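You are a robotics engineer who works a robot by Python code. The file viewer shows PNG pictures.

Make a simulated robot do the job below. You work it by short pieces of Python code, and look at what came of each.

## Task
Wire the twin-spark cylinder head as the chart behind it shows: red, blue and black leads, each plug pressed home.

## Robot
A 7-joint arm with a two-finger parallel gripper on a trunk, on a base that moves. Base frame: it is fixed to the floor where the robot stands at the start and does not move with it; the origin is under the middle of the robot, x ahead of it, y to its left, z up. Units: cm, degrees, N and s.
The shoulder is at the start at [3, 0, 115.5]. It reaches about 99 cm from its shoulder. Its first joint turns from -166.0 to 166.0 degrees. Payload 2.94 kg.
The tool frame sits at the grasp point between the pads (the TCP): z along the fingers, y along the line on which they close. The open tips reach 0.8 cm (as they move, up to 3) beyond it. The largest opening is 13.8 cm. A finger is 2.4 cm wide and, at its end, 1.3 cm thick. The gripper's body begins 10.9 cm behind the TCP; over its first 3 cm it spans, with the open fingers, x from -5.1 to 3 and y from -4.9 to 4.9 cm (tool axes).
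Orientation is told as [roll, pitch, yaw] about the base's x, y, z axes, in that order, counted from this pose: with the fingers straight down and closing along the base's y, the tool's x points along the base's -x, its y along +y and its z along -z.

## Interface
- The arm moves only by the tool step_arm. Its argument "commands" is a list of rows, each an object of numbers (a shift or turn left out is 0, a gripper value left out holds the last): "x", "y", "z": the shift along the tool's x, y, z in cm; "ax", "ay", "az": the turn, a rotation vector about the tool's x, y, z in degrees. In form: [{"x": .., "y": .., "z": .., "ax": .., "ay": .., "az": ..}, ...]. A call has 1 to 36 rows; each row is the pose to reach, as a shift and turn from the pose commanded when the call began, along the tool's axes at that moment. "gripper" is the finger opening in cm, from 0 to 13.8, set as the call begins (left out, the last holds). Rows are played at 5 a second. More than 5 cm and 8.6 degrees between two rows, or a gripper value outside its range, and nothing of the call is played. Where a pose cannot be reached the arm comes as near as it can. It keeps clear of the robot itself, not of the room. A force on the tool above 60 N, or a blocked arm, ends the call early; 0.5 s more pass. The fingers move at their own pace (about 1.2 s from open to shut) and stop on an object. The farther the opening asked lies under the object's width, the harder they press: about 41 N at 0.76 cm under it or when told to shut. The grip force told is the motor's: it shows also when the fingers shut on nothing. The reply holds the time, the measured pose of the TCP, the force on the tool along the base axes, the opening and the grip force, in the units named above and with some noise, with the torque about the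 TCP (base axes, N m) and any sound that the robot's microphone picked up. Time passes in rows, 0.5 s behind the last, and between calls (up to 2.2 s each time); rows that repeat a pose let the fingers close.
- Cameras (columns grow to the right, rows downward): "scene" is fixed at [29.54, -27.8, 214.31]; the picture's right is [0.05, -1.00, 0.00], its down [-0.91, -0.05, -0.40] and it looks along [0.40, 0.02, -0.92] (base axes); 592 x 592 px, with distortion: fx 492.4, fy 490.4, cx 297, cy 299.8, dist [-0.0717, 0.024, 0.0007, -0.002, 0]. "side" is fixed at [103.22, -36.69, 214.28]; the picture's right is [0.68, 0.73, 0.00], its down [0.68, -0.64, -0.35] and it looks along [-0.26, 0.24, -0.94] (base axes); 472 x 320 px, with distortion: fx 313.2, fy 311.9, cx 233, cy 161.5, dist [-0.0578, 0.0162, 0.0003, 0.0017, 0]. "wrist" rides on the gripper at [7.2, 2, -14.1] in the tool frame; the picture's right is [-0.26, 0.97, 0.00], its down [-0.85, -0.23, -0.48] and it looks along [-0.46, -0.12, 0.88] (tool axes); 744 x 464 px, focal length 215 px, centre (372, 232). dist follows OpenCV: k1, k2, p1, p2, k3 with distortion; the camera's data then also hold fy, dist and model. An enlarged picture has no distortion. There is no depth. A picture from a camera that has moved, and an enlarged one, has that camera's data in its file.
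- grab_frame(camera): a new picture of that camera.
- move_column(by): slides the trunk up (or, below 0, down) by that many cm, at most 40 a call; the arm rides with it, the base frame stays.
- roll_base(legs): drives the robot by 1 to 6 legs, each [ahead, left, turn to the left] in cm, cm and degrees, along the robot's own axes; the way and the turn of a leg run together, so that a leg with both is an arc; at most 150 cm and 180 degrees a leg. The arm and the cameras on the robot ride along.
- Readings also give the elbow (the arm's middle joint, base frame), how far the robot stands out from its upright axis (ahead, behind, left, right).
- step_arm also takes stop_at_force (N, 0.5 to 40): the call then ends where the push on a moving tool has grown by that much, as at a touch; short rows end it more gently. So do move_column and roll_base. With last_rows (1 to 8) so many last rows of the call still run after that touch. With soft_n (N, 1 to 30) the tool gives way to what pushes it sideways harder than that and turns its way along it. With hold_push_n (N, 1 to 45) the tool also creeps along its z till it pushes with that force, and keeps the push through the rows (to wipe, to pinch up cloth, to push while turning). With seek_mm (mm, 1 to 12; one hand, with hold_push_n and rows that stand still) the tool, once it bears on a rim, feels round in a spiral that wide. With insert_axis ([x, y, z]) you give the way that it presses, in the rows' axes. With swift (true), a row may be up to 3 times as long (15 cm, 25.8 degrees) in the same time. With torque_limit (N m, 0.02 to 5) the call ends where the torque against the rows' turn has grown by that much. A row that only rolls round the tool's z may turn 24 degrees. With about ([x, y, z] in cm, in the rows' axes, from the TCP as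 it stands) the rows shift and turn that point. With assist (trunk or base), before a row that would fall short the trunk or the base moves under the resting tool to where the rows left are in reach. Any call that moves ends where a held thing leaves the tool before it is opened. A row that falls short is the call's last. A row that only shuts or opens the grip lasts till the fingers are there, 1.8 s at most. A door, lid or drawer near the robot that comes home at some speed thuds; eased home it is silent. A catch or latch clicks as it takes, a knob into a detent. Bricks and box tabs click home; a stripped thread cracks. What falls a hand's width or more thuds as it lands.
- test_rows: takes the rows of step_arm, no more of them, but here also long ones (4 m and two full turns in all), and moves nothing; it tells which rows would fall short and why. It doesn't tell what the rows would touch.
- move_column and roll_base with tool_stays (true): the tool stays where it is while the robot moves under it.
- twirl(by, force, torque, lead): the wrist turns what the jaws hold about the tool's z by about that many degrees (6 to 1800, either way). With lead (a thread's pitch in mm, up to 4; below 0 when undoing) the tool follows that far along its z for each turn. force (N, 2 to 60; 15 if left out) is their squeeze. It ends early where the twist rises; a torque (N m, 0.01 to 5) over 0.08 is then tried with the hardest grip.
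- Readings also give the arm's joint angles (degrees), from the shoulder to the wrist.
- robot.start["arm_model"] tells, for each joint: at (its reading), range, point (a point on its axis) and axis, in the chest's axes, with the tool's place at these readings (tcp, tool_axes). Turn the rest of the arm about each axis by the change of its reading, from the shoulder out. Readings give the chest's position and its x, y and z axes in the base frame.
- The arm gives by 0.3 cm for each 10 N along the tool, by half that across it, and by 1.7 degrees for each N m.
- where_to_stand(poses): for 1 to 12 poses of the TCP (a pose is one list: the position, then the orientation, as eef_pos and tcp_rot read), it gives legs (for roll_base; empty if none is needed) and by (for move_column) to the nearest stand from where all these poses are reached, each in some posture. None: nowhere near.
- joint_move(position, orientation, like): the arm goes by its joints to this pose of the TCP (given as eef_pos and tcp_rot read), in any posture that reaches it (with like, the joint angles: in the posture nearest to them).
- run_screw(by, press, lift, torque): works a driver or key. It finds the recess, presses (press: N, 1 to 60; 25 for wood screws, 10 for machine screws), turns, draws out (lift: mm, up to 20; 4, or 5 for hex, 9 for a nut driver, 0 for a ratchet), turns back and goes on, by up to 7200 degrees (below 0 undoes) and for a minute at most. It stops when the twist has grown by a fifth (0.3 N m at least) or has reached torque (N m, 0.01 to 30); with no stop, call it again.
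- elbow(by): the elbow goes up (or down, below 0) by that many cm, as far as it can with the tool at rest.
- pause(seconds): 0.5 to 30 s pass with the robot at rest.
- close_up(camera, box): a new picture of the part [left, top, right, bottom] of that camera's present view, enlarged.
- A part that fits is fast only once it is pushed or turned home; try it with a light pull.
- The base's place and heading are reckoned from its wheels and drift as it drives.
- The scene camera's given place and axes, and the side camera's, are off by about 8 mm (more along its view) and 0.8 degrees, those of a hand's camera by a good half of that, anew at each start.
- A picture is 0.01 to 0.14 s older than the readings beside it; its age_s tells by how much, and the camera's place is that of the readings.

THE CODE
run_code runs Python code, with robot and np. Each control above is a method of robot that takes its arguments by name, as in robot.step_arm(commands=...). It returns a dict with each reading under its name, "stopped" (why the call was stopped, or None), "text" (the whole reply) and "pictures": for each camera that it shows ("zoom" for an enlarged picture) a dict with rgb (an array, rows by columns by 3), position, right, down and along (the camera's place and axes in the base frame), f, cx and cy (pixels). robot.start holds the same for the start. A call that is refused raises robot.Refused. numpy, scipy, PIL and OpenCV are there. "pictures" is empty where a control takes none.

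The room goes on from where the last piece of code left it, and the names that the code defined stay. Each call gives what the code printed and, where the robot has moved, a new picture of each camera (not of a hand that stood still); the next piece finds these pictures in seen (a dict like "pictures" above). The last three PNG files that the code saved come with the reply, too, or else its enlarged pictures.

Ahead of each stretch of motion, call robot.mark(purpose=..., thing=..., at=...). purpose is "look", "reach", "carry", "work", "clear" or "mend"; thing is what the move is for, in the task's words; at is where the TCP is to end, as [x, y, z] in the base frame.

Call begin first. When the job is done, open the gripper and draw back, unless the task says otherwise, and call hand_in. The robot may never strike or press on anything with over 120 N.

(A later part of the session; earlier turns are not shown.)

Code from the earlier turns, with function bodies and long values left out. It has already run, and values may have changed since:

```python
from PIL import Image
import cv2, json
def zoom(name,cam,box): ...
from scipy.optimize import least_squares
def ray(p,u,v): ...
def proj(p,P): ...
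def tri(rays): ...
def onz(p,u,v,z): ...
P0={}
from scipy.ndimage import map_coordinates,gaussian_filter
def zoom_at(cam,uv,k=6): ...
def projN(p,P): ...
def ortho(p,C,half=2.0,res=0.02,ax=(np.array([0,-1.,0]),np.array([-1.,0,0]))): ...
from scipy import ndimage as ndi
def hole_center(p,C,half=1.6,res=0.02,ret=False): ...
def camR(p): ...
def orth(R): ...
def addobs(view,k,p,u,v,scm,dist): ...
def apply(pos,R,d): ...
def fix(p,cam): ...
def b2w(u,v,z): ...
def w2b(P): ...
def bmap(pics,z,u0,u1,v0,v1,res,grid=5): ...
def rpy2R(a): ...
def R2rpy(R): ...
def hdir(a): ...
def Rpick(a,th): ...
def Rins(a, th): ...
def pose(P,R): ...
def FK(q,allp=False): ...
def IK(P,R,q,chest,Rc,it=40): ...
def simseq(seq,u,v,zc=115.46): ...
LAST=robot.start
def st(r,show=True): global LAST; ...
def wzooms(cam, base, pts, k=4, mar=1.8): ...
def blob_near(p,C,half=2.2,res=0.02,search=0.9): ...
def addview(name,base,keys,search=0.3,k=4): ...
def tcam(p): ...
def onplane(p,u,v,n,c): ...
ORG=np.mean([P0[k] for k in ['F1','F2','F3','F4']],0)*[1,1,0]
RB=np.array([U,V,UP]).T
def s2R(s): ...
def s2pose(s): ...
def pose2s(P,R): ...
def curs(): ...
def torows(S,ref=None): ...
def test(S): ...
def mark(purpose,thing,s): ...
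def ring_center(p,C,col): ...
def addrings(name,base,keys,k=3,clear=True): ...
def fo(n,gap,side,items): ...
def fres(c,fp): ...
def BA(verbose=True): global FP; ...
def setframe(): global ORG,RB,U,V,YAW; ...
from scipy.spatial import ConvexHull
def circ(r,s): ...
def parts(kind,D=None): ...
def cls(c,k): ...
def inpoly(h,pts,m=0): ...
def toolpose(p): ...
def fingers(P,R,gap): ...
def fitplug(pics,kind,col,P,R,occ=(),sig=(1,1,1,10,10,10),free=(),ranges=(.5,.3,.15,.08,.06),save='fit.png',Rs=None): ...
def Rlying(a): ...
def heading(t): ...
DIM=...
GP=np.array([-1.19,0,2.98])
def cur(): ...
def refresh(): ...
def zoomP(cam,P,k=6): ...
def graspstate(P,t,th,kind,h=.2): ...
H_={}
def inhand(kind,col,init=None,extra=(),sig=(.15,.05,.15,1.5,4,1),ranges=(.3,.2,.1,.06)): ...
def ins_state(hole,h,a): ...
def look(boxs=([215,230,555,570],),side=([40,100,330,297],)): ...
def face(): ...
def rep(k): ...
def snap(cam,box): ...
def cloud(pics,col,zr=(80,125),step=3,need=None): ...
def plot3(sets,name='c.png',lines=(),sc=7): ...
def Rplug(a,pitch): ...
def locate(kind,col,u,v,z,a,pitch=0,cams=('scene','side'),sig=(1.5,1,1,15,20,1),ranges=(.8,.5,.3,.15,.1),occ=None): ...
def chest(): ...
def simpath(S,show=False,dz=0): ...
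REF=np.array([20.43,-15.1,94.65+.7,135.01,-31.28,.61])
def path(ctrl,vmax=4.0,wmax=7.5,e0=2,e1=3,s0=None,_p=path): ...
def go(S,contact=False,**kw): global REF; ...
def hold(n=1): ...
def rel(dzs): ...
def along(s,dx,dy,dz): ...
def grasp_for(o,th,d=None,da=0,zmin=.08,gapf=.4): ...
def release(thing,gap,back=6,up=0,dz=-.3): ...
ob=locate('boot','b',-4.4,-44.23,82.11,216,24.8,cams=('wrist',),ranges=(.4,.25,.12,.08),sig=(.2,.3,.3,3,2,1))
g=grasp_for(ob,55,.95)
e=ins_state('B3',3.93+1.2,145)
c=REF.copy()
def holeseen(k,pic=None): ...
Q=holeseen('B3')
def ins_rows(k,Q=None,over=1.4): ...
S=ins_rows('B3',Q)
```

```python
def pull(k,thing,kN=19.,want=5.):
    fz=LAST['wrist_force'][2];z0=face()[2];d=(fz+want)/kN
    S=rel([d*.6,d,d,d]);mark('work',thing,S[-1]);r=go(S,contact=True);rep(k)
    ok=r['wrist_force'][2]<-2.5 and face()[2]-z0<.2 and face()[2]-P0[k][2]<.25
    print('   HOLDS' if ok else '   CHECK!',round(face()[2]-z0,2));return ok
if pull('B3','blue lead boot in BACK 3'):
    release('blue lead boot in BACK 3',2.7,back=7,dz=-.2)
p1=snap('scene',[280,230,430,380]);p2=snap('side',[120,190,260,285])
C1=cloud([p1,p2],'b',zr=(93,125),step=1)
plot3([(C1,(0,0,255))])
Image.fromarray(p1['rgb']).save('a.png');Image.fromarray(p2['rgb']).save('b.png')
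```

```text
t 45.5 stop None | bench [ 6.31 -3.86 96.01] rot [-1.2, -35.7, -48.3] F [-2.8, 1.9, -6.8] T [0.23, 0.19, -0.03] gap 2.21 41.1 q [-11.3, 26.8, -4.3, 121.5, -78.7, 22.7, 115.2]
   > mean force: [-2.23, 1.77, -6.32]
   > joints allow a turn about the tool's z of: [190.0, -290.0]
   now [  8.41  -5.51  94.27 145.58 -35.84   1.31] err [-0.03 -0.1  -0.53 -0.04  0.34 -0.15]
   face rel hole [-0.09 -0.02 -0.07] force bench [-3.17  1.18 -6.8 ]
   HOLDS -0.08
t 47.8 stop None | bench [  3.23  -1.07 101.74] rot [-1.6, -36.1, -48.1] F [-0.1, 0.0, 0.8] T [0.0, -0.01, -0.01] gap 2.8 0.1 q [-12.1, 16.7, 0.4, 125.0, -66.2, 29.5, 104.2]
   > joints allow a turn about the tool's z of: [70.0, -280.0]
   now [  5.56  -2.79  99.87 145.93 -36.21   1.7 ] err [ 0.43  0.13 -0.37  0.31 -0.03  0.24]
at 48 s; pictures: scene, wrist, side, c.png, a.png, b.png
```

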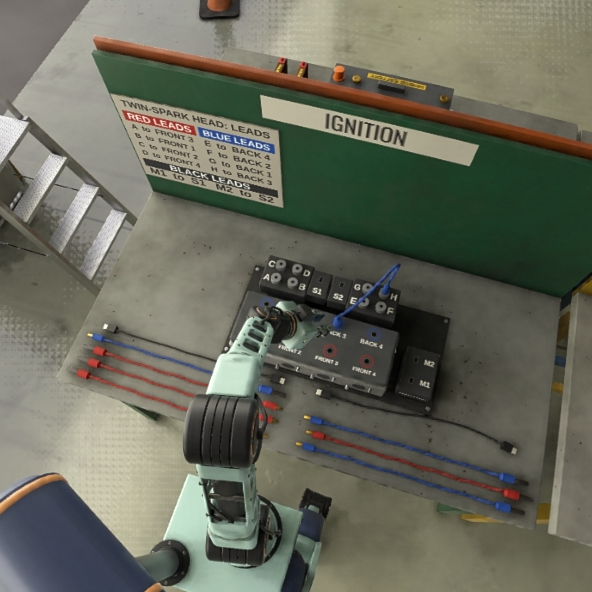

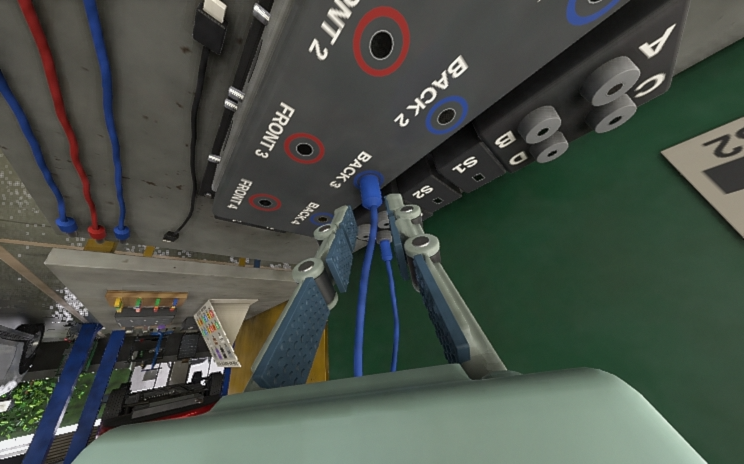

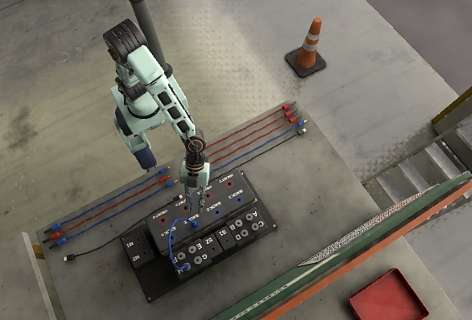

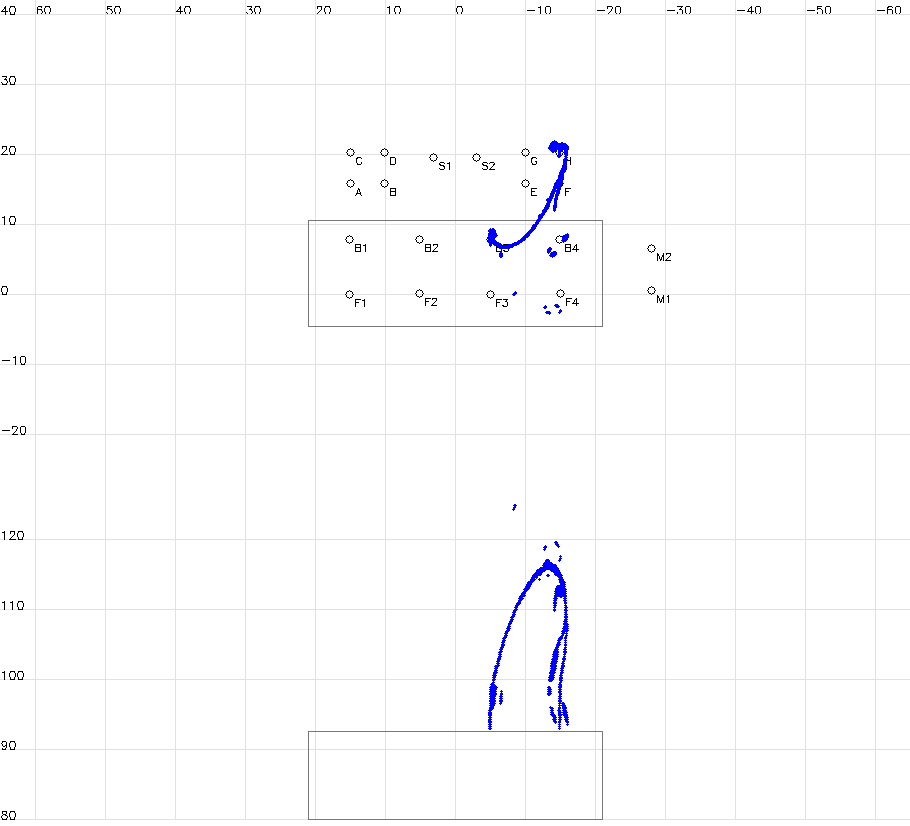

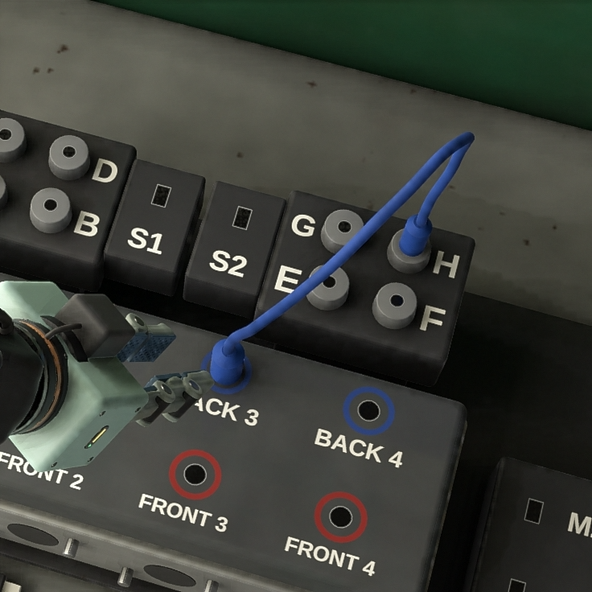

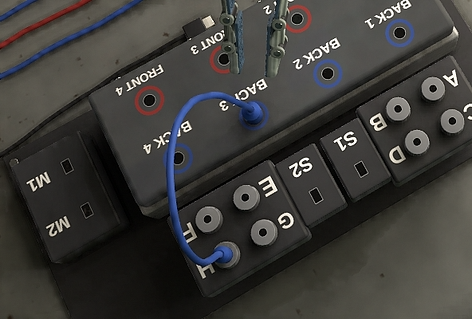

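```python
CAB={}
def resamp(P,n=25):
    P=np.asarray(P,float);s=np.r_[0,np.cumsum(np.linalg.norm(np.diff(P,axis=0),axis=1))]
    return np.stack([np.interp(np.linspace(0,s[-1],n),s,P[:,i]) for i in range(3)],1)
def B2W(P): return ORG+np.asarray(P)@RB.T
def cmask(p,col):
    im=p['rgb']
    if col!='k': return cls(im,col)
    g=gaussian_filter(im.astype(float).mean(2),1);return (ndi.grey_closing(g,size=(11,11))-g>10)&(g<70)
def fitcable(name,col,init,pics,ends=(True,True),L=47.5,sm=1.0):
    X=resamp(init);n=len(X);h=L/(n-1);X0=X.copy();dts=[]
    for p in pics:
        m=cmask(p,col);d=ndi.distance_transform_edt(m);sk=(d>=ndi.maximum_filter(d,3)-.5)&(d>.9)
        dts.append(gaussian_filter(ndi.distance_transform_edt(~sk),.7))
    def f(x,cap):
        X=x.reshape(-1,3);W=B2W(np.vstack([X,(X[1:]+X[:-1])/2]));r=[]
        for p,dt in zip(pics,dts):
            uv=projN(p,W);dep=((W-p['position'])@p['along']).clip(3)
            d=map_coordinates(dt,[uv[:,1],uv[:,0]],order=1,mode='constant',cval=999)*dep/p['f']
            r.append(np.sqrt(cap*cap*d*d/(cap*cap+d*d))/.25)
        r.append((np.linalg.norm(np.diff(X,axis=0),axis=1)-h)/.05);r.append((np.diff(X,3,axis=0)).ravel()/.25*sm);r.append((np.diff(X,2,axis=0)).ravel()/1.5*sm)
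        for e,i,j in zip(ends,(0,-1),(1,-2)):
            if e: r.append((X[i]-X0[i])/.1);r.append((X[j]-X[i])[:2]/.3)
        r.append((X-X0).ravel()/8)
        return np.concatenate(r)
    x=X.ravel()
    for cap in(3,1.2,.5): x=least_squares(f,x,args=(cap,),max_nfev=25).x
    CAB[name]=(x.reshape(-1,3),col);return CAB[name][0]
def top(k): return w2b(P0[k])+[0,0,3.6 if k[0] not in 'SM' else 2.8]
HB=[((-1.3,-3.2,-4),(1.3,3.2,2.9)),((-1.3,-4.2,-11),(1.3,4.2,-4)),((-3,-4.8,-18),(3,4.8,-10.9)),((-5.1,-2,-16),(-3,2,-10.9)),((5.3,0,-17.5),(9.8,4.4,-13)),((3,1,-20),(8,3,-16)),((-4.5,-4.5,-23),(4.5,4.5,-18)),((-5.5,-5.5,-32),(5.5,5.5,-23))]
HN=['tips','fingers','palm','box','camera','stalk','wrist','j6']
def boxd(q,lo,hi):
    d=np.maximum(np.array(lo)-q,q-np.array(hi));return np.linalg.norm(d.clip(0),axis=-1)+d.max(-1).clip(max=0)
def gridbox(lo,hi,st=1.):
    g=np.stack(np.meshgrid(*[np.linspace(a,b,max(2,int((b-a)/st)+1)) for a,b in zip(lo,hi)],indexing='ij'),-1).reshape(-1,3)
    return g[(np.isclose(g,lo)|np.isclose(g,hi)).any(1)]
STAT={'head':gridbox((-4.8,-21,80),(10.7,21,92.5)),'packL':gridbox((13,5.5,80),(23,19,93.5)),'packR':gridbox((13,-18.5,80),(23,-5.5,93.5)),'mod':gridbox((-2.8,-34,80),(10,-24,86)),'board':gridbox((39,-66,80),(40,66,128),2)}
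def clearance(S,skip=(),lim=2.0,stat=True):
    obs_={k:resamp(v[0],80) for k,v in CAB.items() if k not in skip}
    if stat: obs_.update(STAT)
    out={}
    for i,s in enumerate(S):
        P,R=s2pose(s)
        for k,X in obs_.items():
            q=(B2W(X)-P)@R
            for nm,(lo,hi) in zip(HN,HB):
                d=boxd(q,lo,hi).min()
                if d<lim and d<out.get((k,nm),(9,))[0]: out[k,nm]=(round(float(d),1),i)
    print('  clearance:',{'%s/%s'%k:v for k,v in out.items()});return out
COL={'b':(0,0,255),'r':(255,0,0),'k':(0,0,0)}
def overlay(pics,name='o.png',S=()):
    ims=[]
    for p in pics:
        im=p['rgb'].copy()
        for k,(X,c) in CAB.items():
            for uv in projN(p,B2W(X)): cv2.circle(im,tuple(uv.round().astype(int)),2,(0,255,0) if c=='b' else (255,255,0) if c=='r' else (255,0,255),-1)
        for s in S:
            P,R=s2pose(s)
            for lo,hi in HB:
                c=np.array([[a,b,d] for a in(lo[0],hi[0]) for b in(lo[1],hi[1]) for d in(lo[2],hi[2])])@R.T+P;uv=projN(p,c)
                cv2.polylines(im,[uv[ConvexHull(uv).vertices].astype(np.int32)],True,(255,255,0),1)
        ims.append(cv2.resize(im,None,fx=592/im.shape[0],fy=592/im.shape[0]))
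    Image.fromarray(np.hstack(ims)).save(name)
X=fitcable('HB3','b',[top('H'),(20.3,-15.5,107),(17,-15,114),(12,-13,116.3),(8.5,-10,113),(6.8,-7,106),top('B3')],[p1,p2]);print(X[::3])
pa=snap('scene',[220,260,360,400]);pb=snap('side',[130,140,270,235])
overlay([p1,p2]);overlay([pa,pb],'o2.png',[curs()])
```

```text
[[ 20.21 -14.92  97.13]
 [ 20.91 -15.52 103.  ]
 [ 20.45 -16.   108.88]
 [ 17.49 -15.24 113.89]
 [ 12.42 -13.04 115.63]
 [  8.23 -10.17 112.8 ]
 [  6.76  -7.74 107.62]
 [  7.15  -5.98 101.95]
 [  7.8   -5.02  96.13]]
at 48 s; pictures: o.png, o2.png
```

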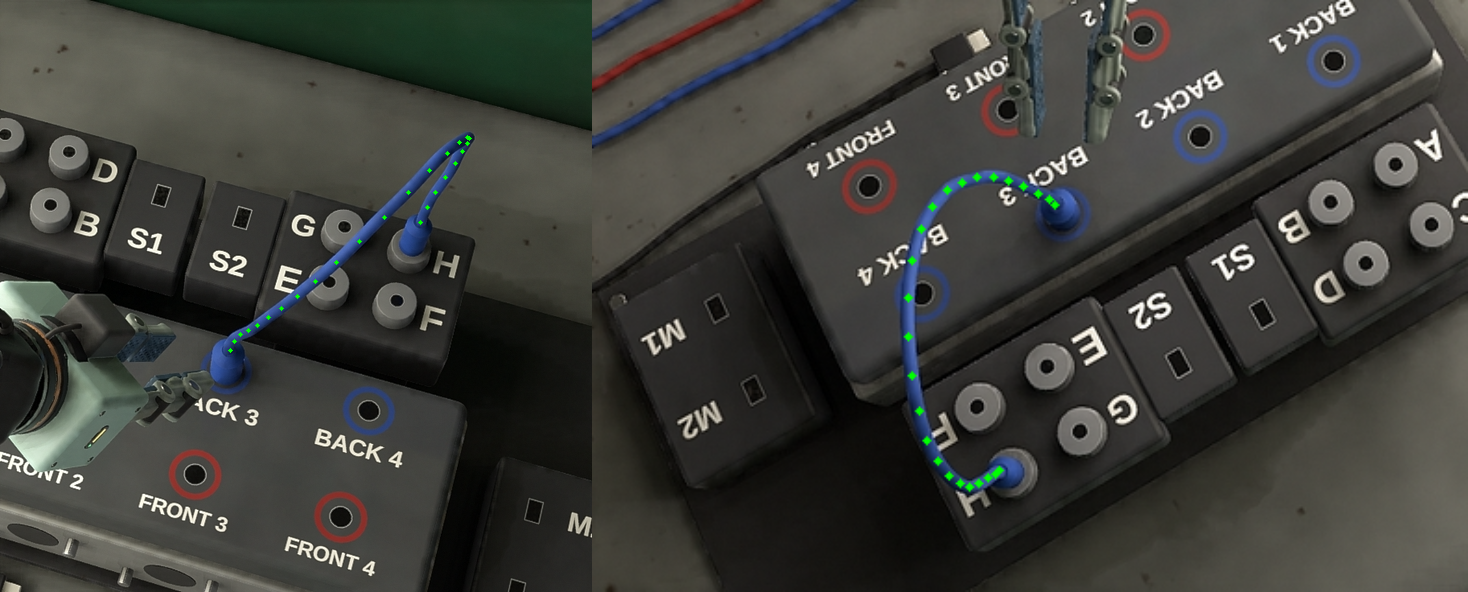

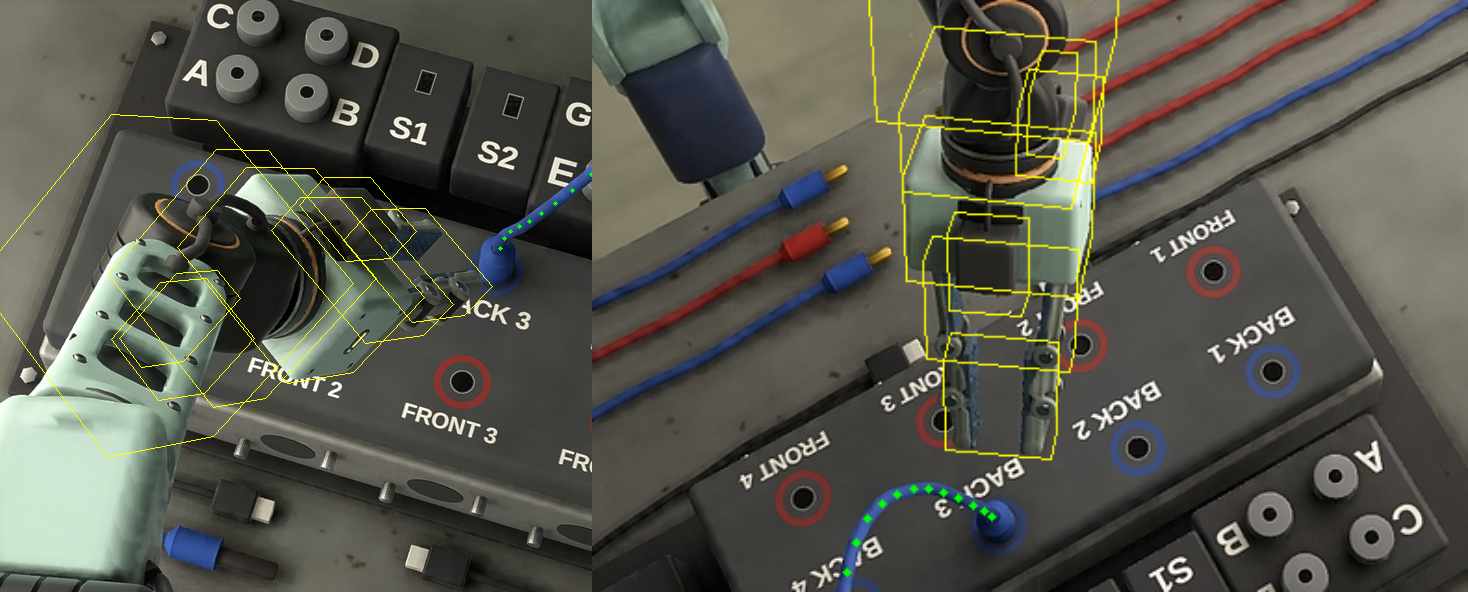

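```python
def nominal(kind,th,d=.7):
    t=np.array([np.cos(np.radians(th)),0,np.sin(np.radians(th))]);n=np.array([t[2],0,-t[0]])
    H_.update(kind=kind,p=GP+t*(2.4*t[0]+.4)+d*n,r=np.array([n,[0,1,0],t]).T)
nominal('pin',60)
for a in(220,230,240,250,260):
    e=ins_state('E',0,a);print(a,end='');clearance([e,e+[0,0,3,0,0,0]],lim=3,stat=False)
o3=locate('pin','b',-16.35,-4.9,80.88,90,0,sig=(.1,.5,.5,3,1,1),ranges=(.3,.15,.1))
g=grasp_for(o3,60,zmin=.03);hv=g+[0,0,5,0,0,0]
S=path([[-3,0,103,138,-25,0],[-15,-4,99,105,35,0],hv+[0,0,5,0,0,0],hv],e0=1);print(len(S));clearance(S);simpath(S)
```

```text
220  clearance: {'HB3/palm': (-0.0, 1), 'HB3/box': (-0.3, 1), 'HB3/wrist': (1.5, 0), 'HB3/fingers': (2.0, 1)}
230  clearance: {'HB3/palm': (1.0, 1), 'HB3/box': (0.1, 1), 'HB3/wrist': (2.1, 0)}
240  clearance: {'HB3/fingers': (2.7, 0), 'HB3/box': (0.5, 1), 'HB3/wrist': (2.7, 0), 'HB3/palm': (1.9, 1)}
250  clearance: {'HB3/tips': (2.6, 0), 'HB3/fingers': (2.1, 0), 'HB3/palm': (0.8, 1), 'HB3/box': (0.2, 1), 'HB3/wrist': (2.7, 0)}
260  clearance: {'HB3/tips': (2.1, 0), 'HB3/fingers': (1.3, 1), 'HB3/palm': (-0.2, 1), 'HB3/box': (-0.1, 1), 'HB3/wrist': (2.4, 0)}
fit pin n 266 med px 0.43 dx [-0.03  0.01  0.02 -0.35 -1.76  1.04] sd [0.02 0.   0.01 0.14 0.56 1.81] {}
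face [-16.34  -4.88  80.85] heading 89.7 pitch 1.8 tip [-16.33  -3.14  80.79]
grasp depth 0.85
18
  clearance: {}
  ik end [ 47.  53.   1. 111.  38.  70.  12.] worst err 0.0 min margin 22 elbow [-26. -22. 135.]
at 48 s; pictures: fit.png
```

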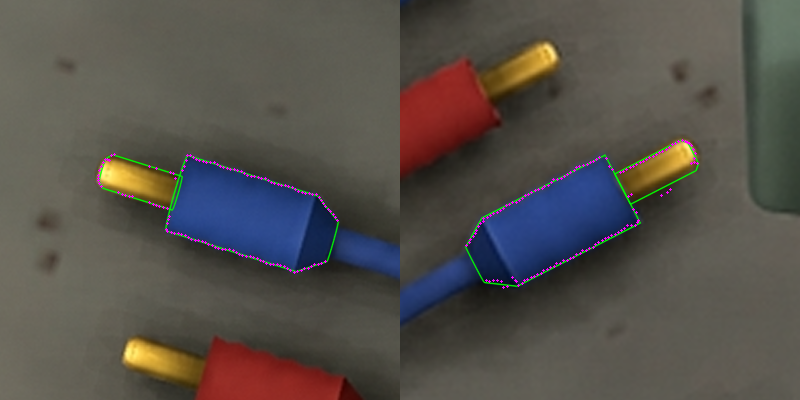

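```python
def flat(o):
    a=heading(o[1][:,2]);return (o[0],Rplug(a,0))
def pick(o,kind,col,th,thing,grip,lying=True,d=1.0,zmin=.03,da=0,refit=True,gapf=.4):
    if refit:
        t=o[1][:,2]
        o=locate(kind,col,*w2b(o[0]),heading(t),-np.degrees(np.arcsin(t[2])),cams=('wrist',),ranges=(.4,.25,.12,.08),sig=(.03,.4,.4,3,.3,1) if lying else (.25,.4,.4,4,3,1))
    if lying: o=flat(o)
    g=grasp_for(o,th,d,da=da,zmin=zmin,gapf=gapf);h=REF[2]-g[2]
    S=path([g+[0,0,h*.55,0,0,0] if lying else g+[0,0,h*.35,0,0,0]+np.r_[along(g,0,0,-1)-g],g],vmax=1.6,e0=1,e1=2)
    mark('reach',thing,g);r=go(S,contact=True)
    if abs(r['wrist_force'][2])>6 or np.abs(curs()[:3]-g[:3]).max()>.35: print('   not closing: check');return None
    go(hold(2),contact=True,gripper=grip)
    return inhand(kind,col,init=o[:2],sig=(.2,.15,.2,3,4,1))
g=grasp_for(flat(o3),53,zmin=.03);hv=g+[0,0,4.5,0,0,0]
S=path([[-3,0,103,138,-25,0],[-15,-4,98,105,30,0],hv+[0,0,5,0,0,0],hv],e0=1)
mark('reach','blue lead',hv);go(S,gripper=2.45)
o=pick(o3,'pin','b',53,'blue lead',.5)
```

```text
grasp depth 0.80
t 51.7 stop None | bench [-16.45  -8.58  87.41] rot [0.6, 53.2, -104.0] F [0.5, -0.3, -0.3] T [0.01, -0.02, -0.01] gap 2.45 0.1 q [46.3, 49.6, 0.7, 114.0, 38.1, 65.2, 12.8]
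   > joints allow a turn about the tool's z of: [180.0, -270.0]
   now [-16.55  -6.81  84.58  89.88  53.27  -0.5 ] err [-0.2  -0.08  0.03  0.21  0.27 -0.5 ]
fit pin n 87 med px 0.45 dx [ 0.04 -0.12  0.01  0.49  2.23 -0.02] sd [0.04 0.   0.02 0.1  0.5  1.  ] {}
face [-16.46  -4.87  80.89] heading 90.2 pitch -0.5 tip [-16.47  -3.12  80.9 ]
grasp depth 0.84
t 53.0 stop None | bench [-16.4   -8.28  82.88] rot [-0.3, 53.1, -103.8] F [-0.2, 0.5, 0.4] T [0.02, 0.02, 0.01] gap 2.45 0.0 q [45.7, 56.5, 1.1, 110.7, 38.5, 62.1, 11.1]
   > joints allow a turn about the tool's z of: [180.0, -270.0]
   now [-16.3   -6.76  80.13  90.24  53.01   0.09] err [ 0.16 -0.04  0.08  0.08  0.01  0.09]
t 54.0 stop None | bench [-16.38  -8.28  82.87] rot [-0.3, 53.0, -103.8] F [-0.5, 1.0, 1.0] T [0.03, -0.02, -0.01] gap 1.72 40.8 q [45.7, 56.5, 1.1, 110.7, 38.5, 62.1, 11.1]
   > mean force: [0.14, 0.34, -0.07]
   > joints allow a turn about the tool's z of: [180.0, -270.0]
   now [-16.29  -6.75  80.12  90.25  53.     0.08] err [ 0.17 -0.03  0.07  0.08 -0.    0.08]
fit pin n 52 med px 0.29 dx [-0.08  0.15 -0.07 -0.46  0.41  0.05] sd [0.01 0.01 0.04 0.73 0.4  0.94] {}
in hand [ 0.47 -0.02  3.95] tip [1.54 0.   5.34] theta 52.6 side 0.5 | world face [-16.32  -4.97  80.87] tip [-16.31  -3.22  80.88]
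at 54 s; pictures: scene, wrist, side, fit.png
```

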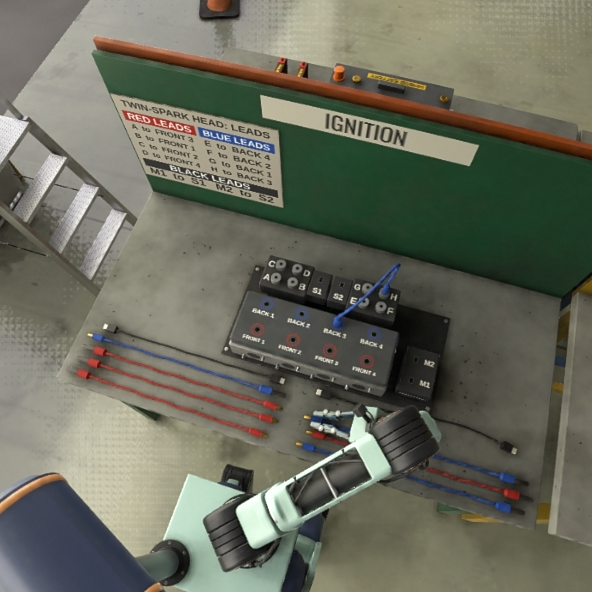

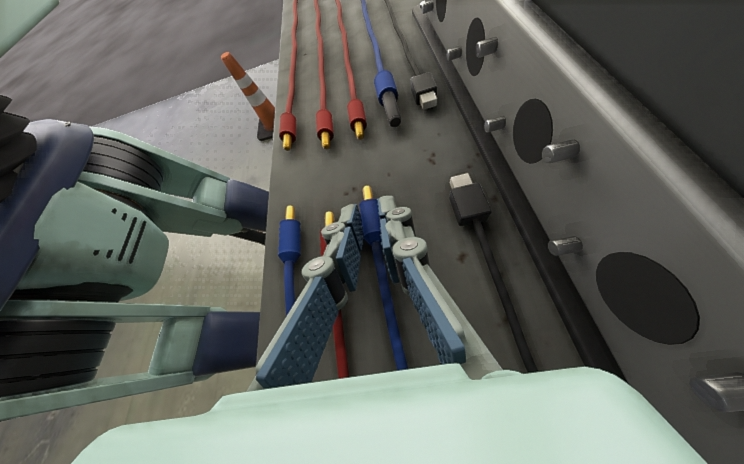

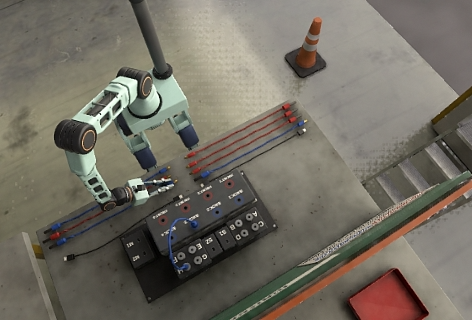

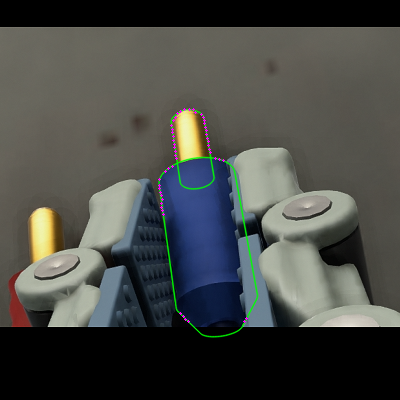

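```python
e=ins_state('E',1.75+1.0,240);c=REF.copy()
S=path([c+[0,0,10,0,-3,0],[-13,-12,102,115,25,0],[-3,-22,105,180,-15,0],[8,-21,102,232,-36,0],e+[-2,-3.5,1.5,0,0,0],e],vmax=3.4,wmax=7.5);print(len(S),S[::3]);clearance(S);simpath(S)
```

```text
31 [[-16.45  -6.73  81.14  90.21  52.63   0.  ]
 [-15.78  -7.7   89.65  94.96  46.13   0.  ]
 [-13.59 -10.64  97.16 110.17  32.08   0.  ]
 [-11.03 -13.68 100.9  127.43  18.86   0.  ]
 [ -8.24 -16.49 102.9  145.51   6.78   0.  ]
 [ -5.2  -18.87 103.82 164.17  -4.39   0.  ]
 [ -1.83 -20.55 103.97 183.34 -14.65   0.  ]
 [  2.08 -21.07 103.45 203.04 -23.9    0.02]
 [  7.04 -19.56 102.1  223.25 -32.06   0.14]
 [ 13.57 -13.36  99.57 238.64 -37.02   0.58]
 [ 16.14  -9.45  98.04 240.42 -37.41   0.69]]
  clearance: {}
  ik end [ 41.  49.  25.  78.  24.  55. -99.] worst err 0.0 min margin 32 elbow [-24. -18. 137.]
at 54 s; pictures: none, as the robot has not moved
```

```python
mark('carry','blue lead to E',e);Sall=S
go(S[:26])
p1=snap('scene',[300,250,520,470]);p2=snap('side',[60,170,260,305])
Image.fromarray(p1['rgb']).save('a.png');Image.fromarray(p2['rgb']).save('b.png')
```

```text
t 59.7 stop None | bench [  7.63 -20.07 103.12] rot [-0.1, -34.4, 36.4] F [0.2, -0.9, -0.3] T [0.03, -0.04, 0.01] gap 1.76 41.3 q [50.5, 38.0, 21.5, 88.1, 26.1, 54.8, -98.9]
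   > joints allow a turn about the tool's z of: [290.0, -130.0]
   now [  9.37 -18.04 101.41 230.3  -34.39   0.29] err [ 0.08 -0.06  0.07  0.18  0.08  0.02]
at 60 s; pictures: scene, wrist, side, a.png, b.png
```

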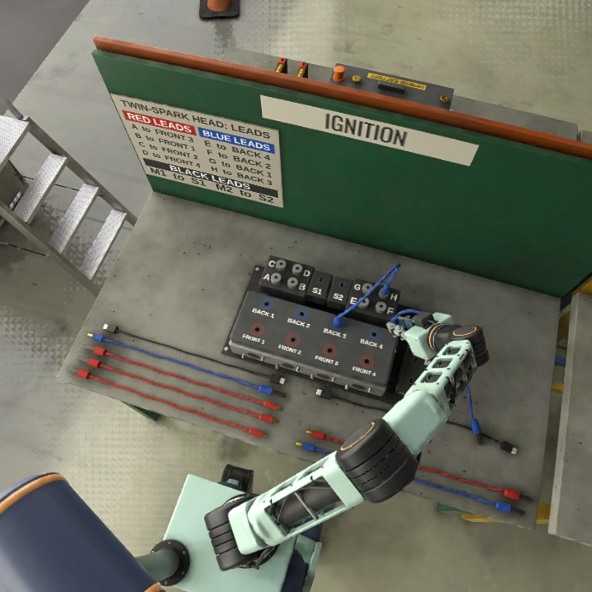

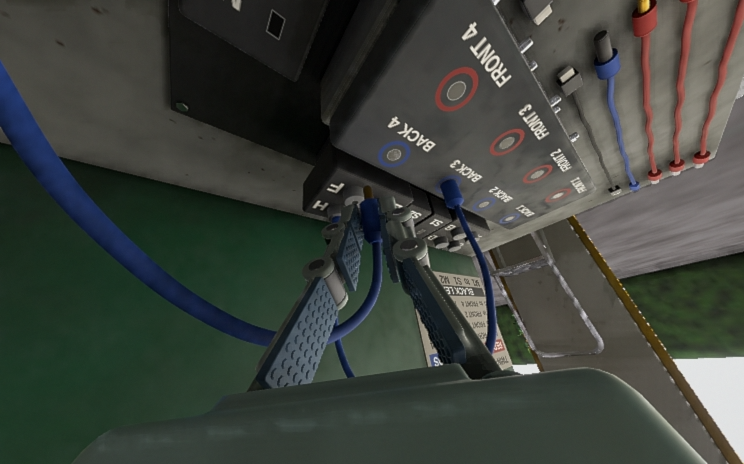

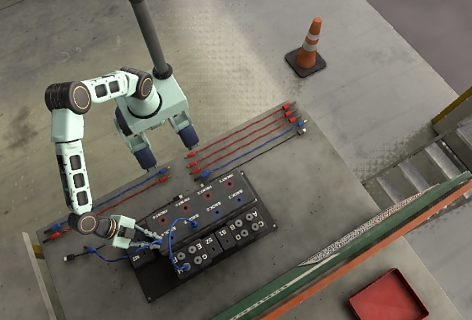

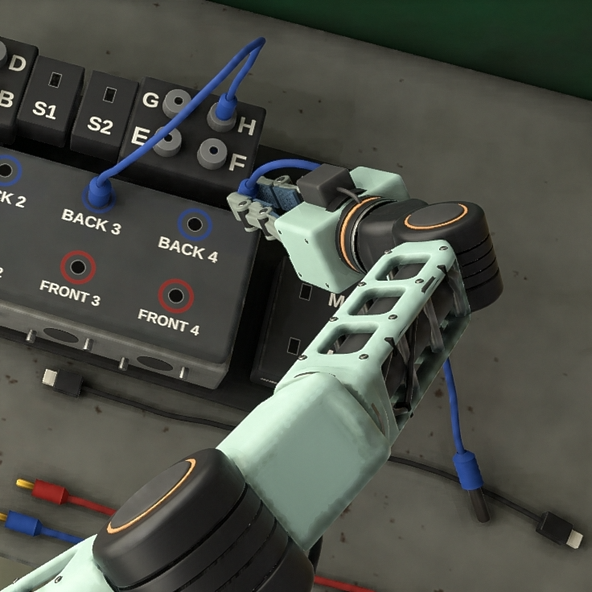

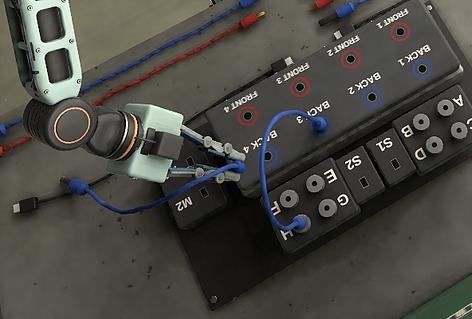

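```python
S=path([e+[-2,-3.5,1.2,-1,0,0],e],vmax=2.8,e0=1);clearance(S);go(S)
o=inhand('pin','b');Q=holeseen('E');holeseen('F')
Image.fromarray(H_['pic']['rgb']).save('a.png')
```

```text
clearance: {}
t 61.9 stop None | bench [ 14.78 -11.65  99.77] rot [-0.7, -37.5, 46.2] F [0.1, -0.2, -0.5] T [0.04, -0.04, 0.01] gap 1.76 41.1 q [41.3, 48.2, 24.4, 78.5, 24.2, 54.1, -98.9]
   > joints allow a turn about the tool's z of: [290.0, -120.0]
   now [ 16.22  -9.45  98.06 240.21 -37.57   0.85] err [ 0.08  0.    0.03 -0.21 -0.16  0.16]
fit pin n 53 med px 0.49 dx [-0.    0.01  0.09 -0.72  0.31  0.53] sd [0.02 0.01 0.07 0.83 0.37 1.05] {}
in hand [ 0.47 -0.01  4.03] tip [1.54 0.04 5.42] theta 52.3 side 1.4 | world face [ 15.9  -10.05  96.21] tip [ 15.88 -10.04  94.46]
hole E seen-map [0.11 0.03] dia 0.88 
hole F seen-map [ 0.1  -0.01] dia 0.87
at 63 s; pictures: scene, wrist, side, fit.png, a.png
```

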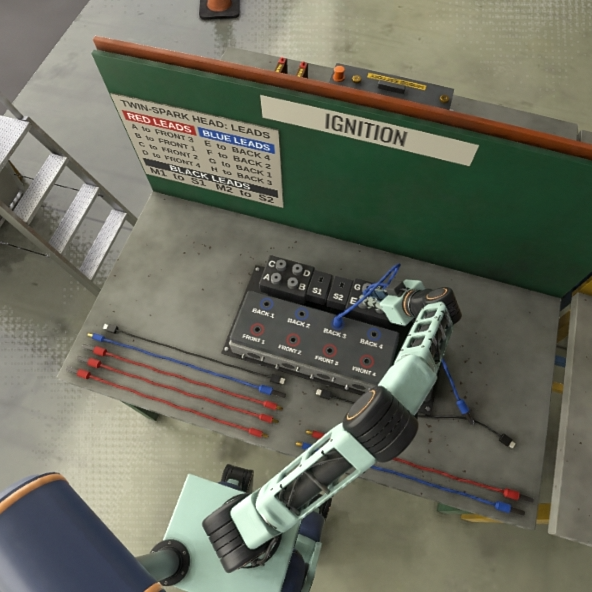

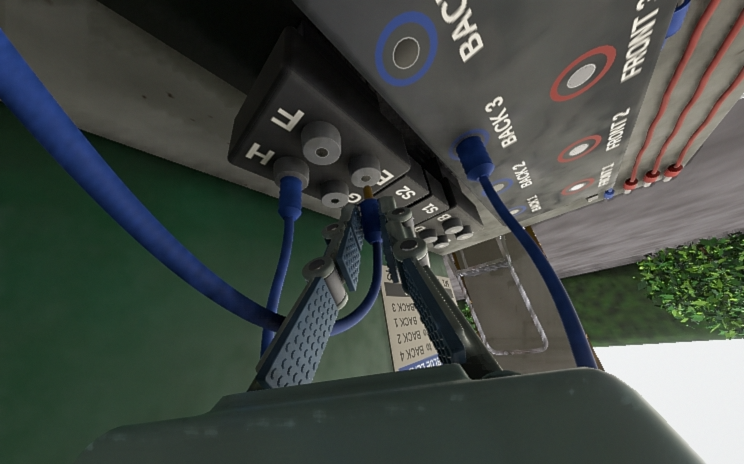

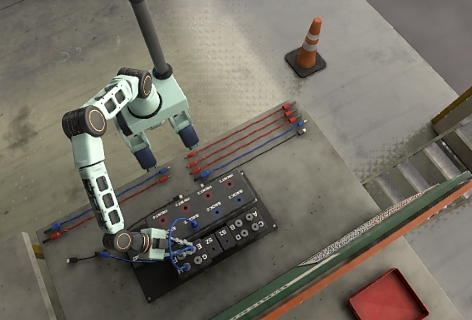

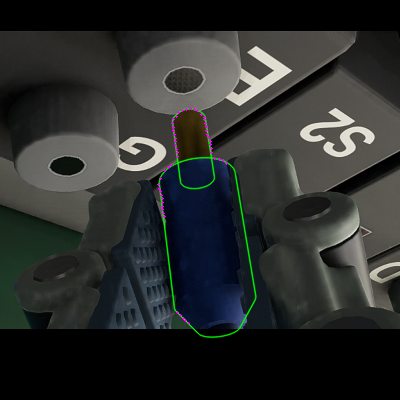

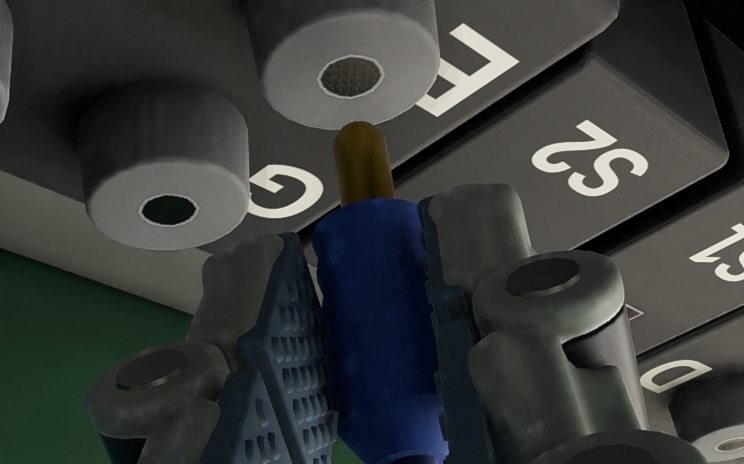

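```python
H_['p']=np.array([.47,-.015,4.0])
def press(k,thing,Q,F=25,over=1.6):
    S=ins_rows(k,Q,over);mark('work',thing,S[-1]+[0,0,over,0,0,0])
    r=go(S,contact=True,stop_at_force=F);rep(k)
    return 'snap' in r['text'] or 'click' in r['text']
if press('E','blue lead plug into E',Q) and face()[2]-P0['E'][2]<.2:
    pull('E','blue lead plug in E')
p1=snap('scene',[360,300,540,480]);p2=snap('side',[50,195,190,290])
Image.fromarray(p1['rgb']).save('a.png');Image.fromarray(p2['rgb']).save('b.png')
```

```text
t 65.9 stop stopped in row 11: the force on the tool changed by as much as was asked; the commanded pose now lies on the row's line, as far along as the tool got | bench [ 14.68 -11.77  96.85] rot [-1.2, -37.9, 46.4] F [-2.8, 0.2, 3.5] T [0.08, 0.05, 0.03] gap 1.76 40.3 q [41.9, 50.6, 24.9, 79.8, 24.4, 50.8, -101.2]
   > joints allow a turn about the tool's z of: [290.0, -120.0]
   > heard: snap
   > stopped in row 11: the force on the tool changed by as much as was asked; the commanded pose now lies on the row's line, as far along as the tool got
   now [ 16.16  -9.43  95.24 240.35 -37.87   1.44] err [-0.06  0.02  1.52  0.14 -0.17 -0.38]
   face rel hole [ 0.05  0.06 -0.09] force bench [-2.77 -0.47  3.5 ]
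t 66.9 stop None | bench [ 14.69 -11.74  96.86] rot [-1.4, -37.6, 46.4] F [-2.1, -1.4, -5.2] T [-0.01, 0.06, 0.01] gap 1.76 40.7 q [41.8, 50.3, 24.9, 80.1, 24.2, 50.6, -101.0]
   > mean force: [-0.32, -0.37, -4.87]
   > joints allow a turn about the tool's z of: [290.0, -120.0]
   now [ 16.23  -9.4   95.1  240.26 -37.59   1.47] err [ 0.08  0.03 -0.59 -0.09  0.29  0.03]
   face rel hole [ 0.13  0.08 -0.23] force bench [-1.71 -1.86 -5.2 ]
   HOLDS -0.14
at 67 s; pictures: scene, wrist, side, a.png, b.png
```

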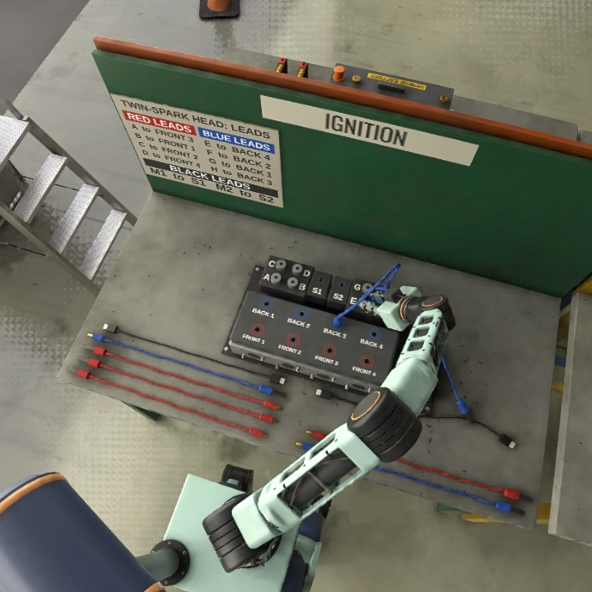

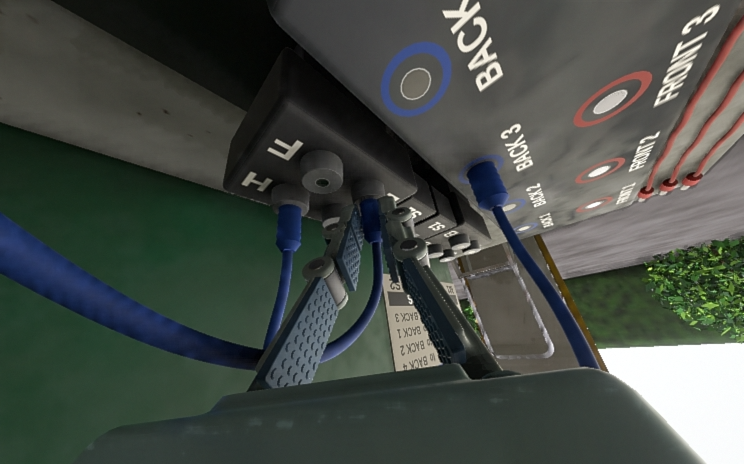

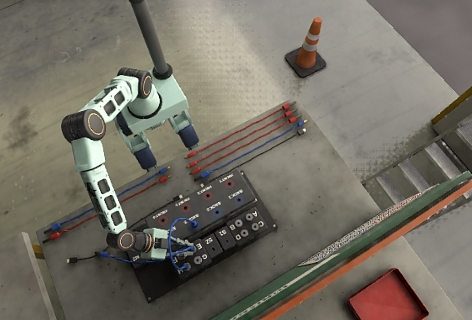

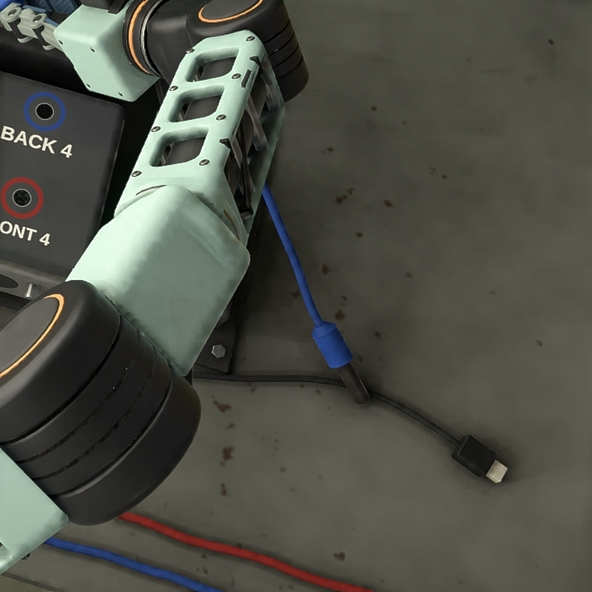

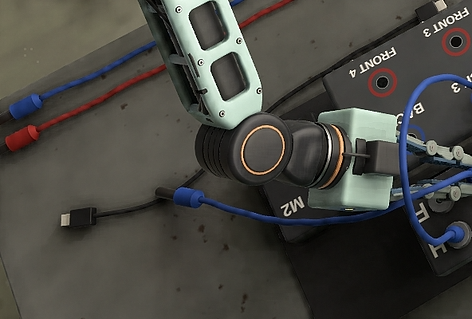

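```python
def release(thing,gap,back=6,off=(0,0,0),dz=-.25,dry=False):
    n0=REF+[0,0,dz,0,0,0]
    S=np.vstack([[n0,n0],path([along(n0,0,0,-back*.5),along(n0,0,0,-back)+[*off,0,0,0]],s0=n0,vmax=2.5,e0=1,e1=1)])
    clearance(S[2:],stat=False)
    if dry: return
    mark('clear',thing,S[-1]);return go(S,gripper=gap)
release('blue lead plug in E',3.2,back=10,off=(-2,-2,0))
p1=snap('scene',[330,260,530,460]);p2=snap('side',[60,180,240,302])
Image.fromarray(p1['rgb']).save('a.png');Image.fromarray(p2['rgb']).save('b.png')
```

```text
clearance: {}
t 69.0 stop None | bench [  9.45 -19.02 104.71] rot [-1.5, -37.7, 46.4] F [0.7, -0.1, 0.4] T [0.0, -0.05, -0.01] gap 3.21 0.1 q [50.9, 42.4, 24.9, 80.0, 24.0, 62.3, -103.3]
   > joints allow a turn about the tool's z of: [290.0, -120.0]
   now [ 10.9  -16.74 103.04 240.24 -37.56   1.54] err [-0.01 -0.11 -0.29 -0.11  0.31  0.09]
at 69 s; pictures: scene, wrist, side, a.png, b.png
```

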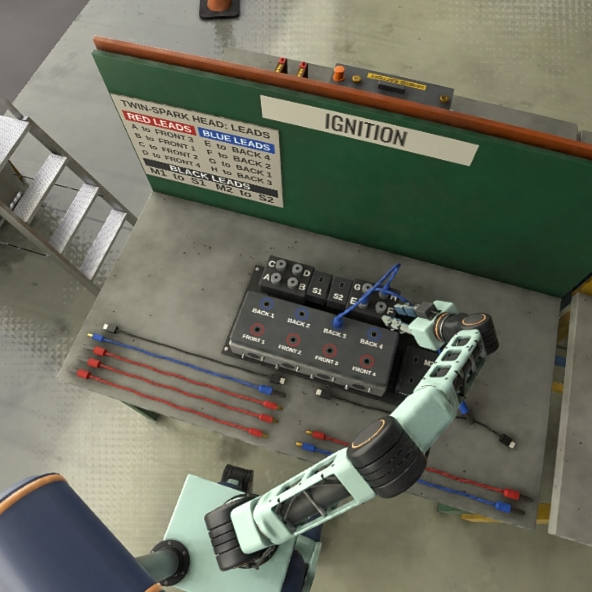

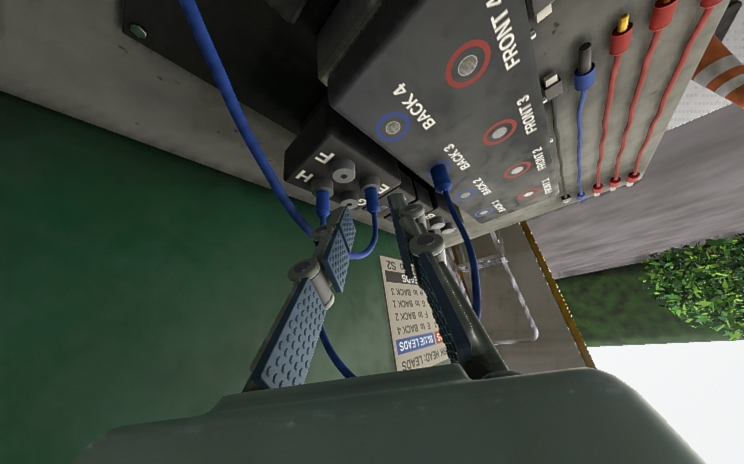

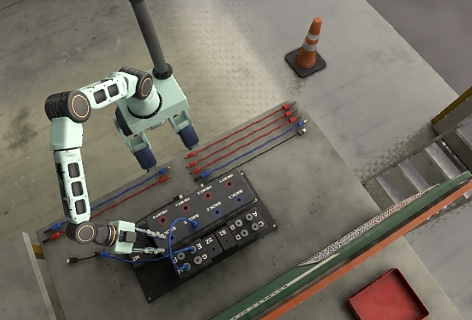

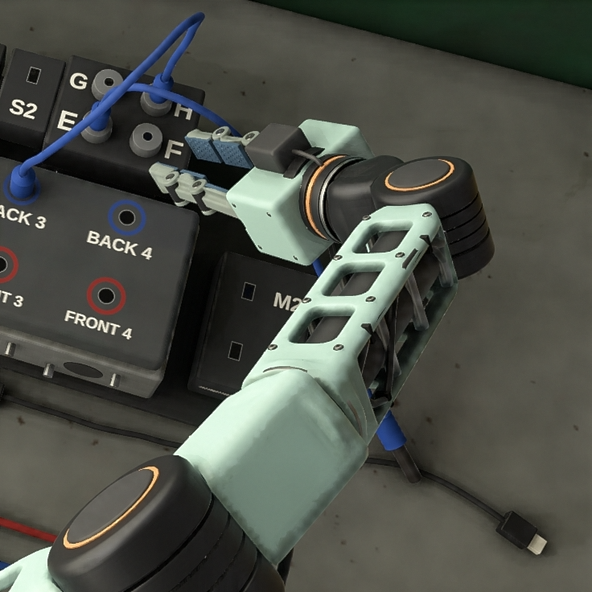

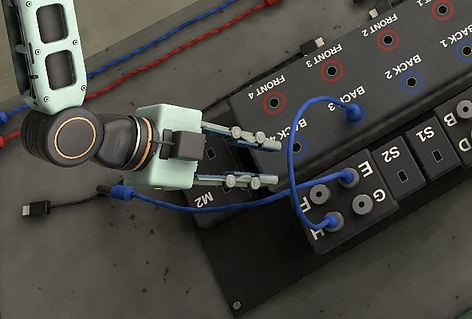

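```python
def loose(kind,col,f1,t1,f2,t2,cams=('scene','side')):
    f_,e_=tri([ray(p1,*f1),ray(p2,*f2)]);t_,e2=tri([ray(p1,*t1),ray(p2,*t2)]);d=t_-f_;d/=np.linalg.norm(d)
    print(w2b(f_),np.round(e_,2),w2b(t_),np.round(e2,2))
    return locate(kind,col,*w2b(f_),heading(d),-np.degrees(np.arcsin(d[2])),cams=cams,ranges=(.6,.4,.25,.12,.1),sig=(1,1,1,10,10,1 if kind!='blk' else 20))
ob=loose('boot','b',(397,446),(415,480),(113,190),(98,188))
fb=w2b(ob[0]-3.6*ob[1][:,2])
X=fitcable('EB4','b',[top('E'),(15.8,-11,102),(15.5,-16,104.5),(13,-25,100),(6,-34,90),fb],[p1,p2],ends=(True,False));print(X[::3])
g=grasp_for(ob,53,.95);print(g);hv=along(g,0,0,-3)+[0,0,3,0,0,0]
S=path([[4,-25,108,236,-18,0],[-2,-39,103,g[3]+3,20,0],hv+[0,0,5,0,0,0],hv],e0=1);clearance(S);clearance([g]);simpath(S)
```

```text
[ -2.88 -44.68  82.65] [0.05 0.05] [ -4.96 -47.34  80.67] [0.07 0.07]
fit boot n 310 med px 0.43 dx [-0.52 -0.17  0.01 -1.74  6.66 -0.26] sd [0.01 0.   0.01 0.12 0.24 1.04] {}
face [ -2.59 -44.58  82.2 ] heading 230.1 pitch 23.7 tip [ -4.89 -47.35  80.61]
[[ 15.85 -10.08  97.1 ]
 [ 15.78 -12.09 102.43]
 [ 14.94 -17.57 104.1 ]
 [ 13.54 -22.95 102.17]
 [ 11.43 -27.32  98.73]
 [  9.37 -31.04  94.57]
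 [  6.83 -34.41  90.39]
 [  3.25 -38.19  87.53]
 [ -0.84 -42.33  86.34]]
grasp depth 0.95
[ -1.26 -42.99  82.07 230.15  29.26   0.  ]
  clearance: {'EB4/tips': (1.3, 12)}
  clearance: {'EB4/tips': (-1.1, 0), 'EB4/fingers': (1.4, 0)}
  ik end [ 27.  59.  -6.  65. -27.  64. -67.] worst err 0.0 min margin 44 elbow [-18. -15. 131.]
at 69 s; pictures: fit.png
```

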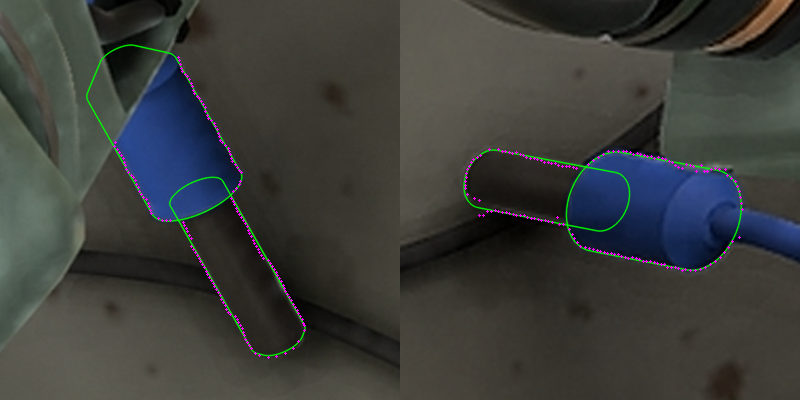

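```python
mark('reach','blue lead boot',hv);go(S)
o=pick(ob,'boot','b',53,'blue lead boot',1.0,lying=False,d=.95)
for a in (160,180,200,215):
    e=ins_state('B4',0,a);print(a,end='');clearance([e,e+[0,0,5,0,0,0]],skip=('EB4',),lim=4,stat=False)
```

```text
t 72.1 stop None | bench [  0.04 -41.31  90.79] rot [-0.1, 29.0, 36.2] F [0.2, -0.2, -0.6] T [-0.04, -0.01, 0.0] gap 3.21 0.1 q [26.6, 58.9, -5.7, 65.1, -26.4, 64.1, -66.5]
   > joints allow a turn about the tool's z of: [270.0, -120.0]
   now [ -0.24 -41.71  87.62 230.07  28.94   0.06] err [ 0.08  0.16 -0.06 -0.08 -0.32  0.06]
fit boot n 152 med px 0.63 dx [  0.2    0.02  -0.15  -0.01  -0.49 -14.75] sd [0.07 0.01 0.04 0.12 0.34 1.86] {}
face [ -2.57 -44.53  82.44] heading 230.1 pitch 24.2 tip [ -4.87 -47.27  80.83]
grasp depth 0.95
t 73.4 stop None | bench [ -1.01 -42.59  85.68] rot [0.0, 29.3, 36.3] F [0.8, -0.8, -0.2] T [0.0, 0.0, -0.01] gap 3.21 0.0 q [27.8, 63.8, -6.4, 64.7, -27.1, 59.6, -65.4]
   > joints allow a turn about the tool's z of: [270.0, -120.0]
   now [ -1.32 -43.03  82.46 230.17  29.2   -0.09] err [-0.08 -0.09  0.13  0.1   0.41 -0.09]
t 74.4 stop None | bench [ -1.01 -42.58  85.66] rot [0.0, 29.3, 36.3] F [-0.4, 0.0, 0.1] T [-0.02, -0.01, 0.01] gap 2.17 40.7 q [27.7, 63.8, -6.4, 64.7, -27.1, 59.6, -65.3]
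   > mean force: [0.01, -0.1, 0.07]
   > joints allow a turn about the tool's z of: [270.0, -120.0]
   now [ -1.32 -43.02  82.45 230.17  29.2   -0.08] err [-0.08 -0.08  0.12  0.09  0.41 -0.08]
fit boot n 97 med px 0.46 dx [-0.08  0.02  0.08 -0.14 -0.12 -0.62] sd [0.01 0.01 0.03 0.85 0.28 1.15] {}
in hand [0.43 0.01 4.03] tip [ 2.77 -0.    7.19] theta 53.5 side -0.2 | world face [ -2.56 -44.49  82.33] tip [ -4.84 -47.24  80.71]
160  clearance: {'HB3/palm': (3.2, 0), 'HB3/tips': (4.0, 1), 'HB3/fingers': (2.7, 1)}
180  clearance: {}
200  clearance: {}
215  clearance: {}
at 74 s; pictures: scene, wrist, side, fit.png
```

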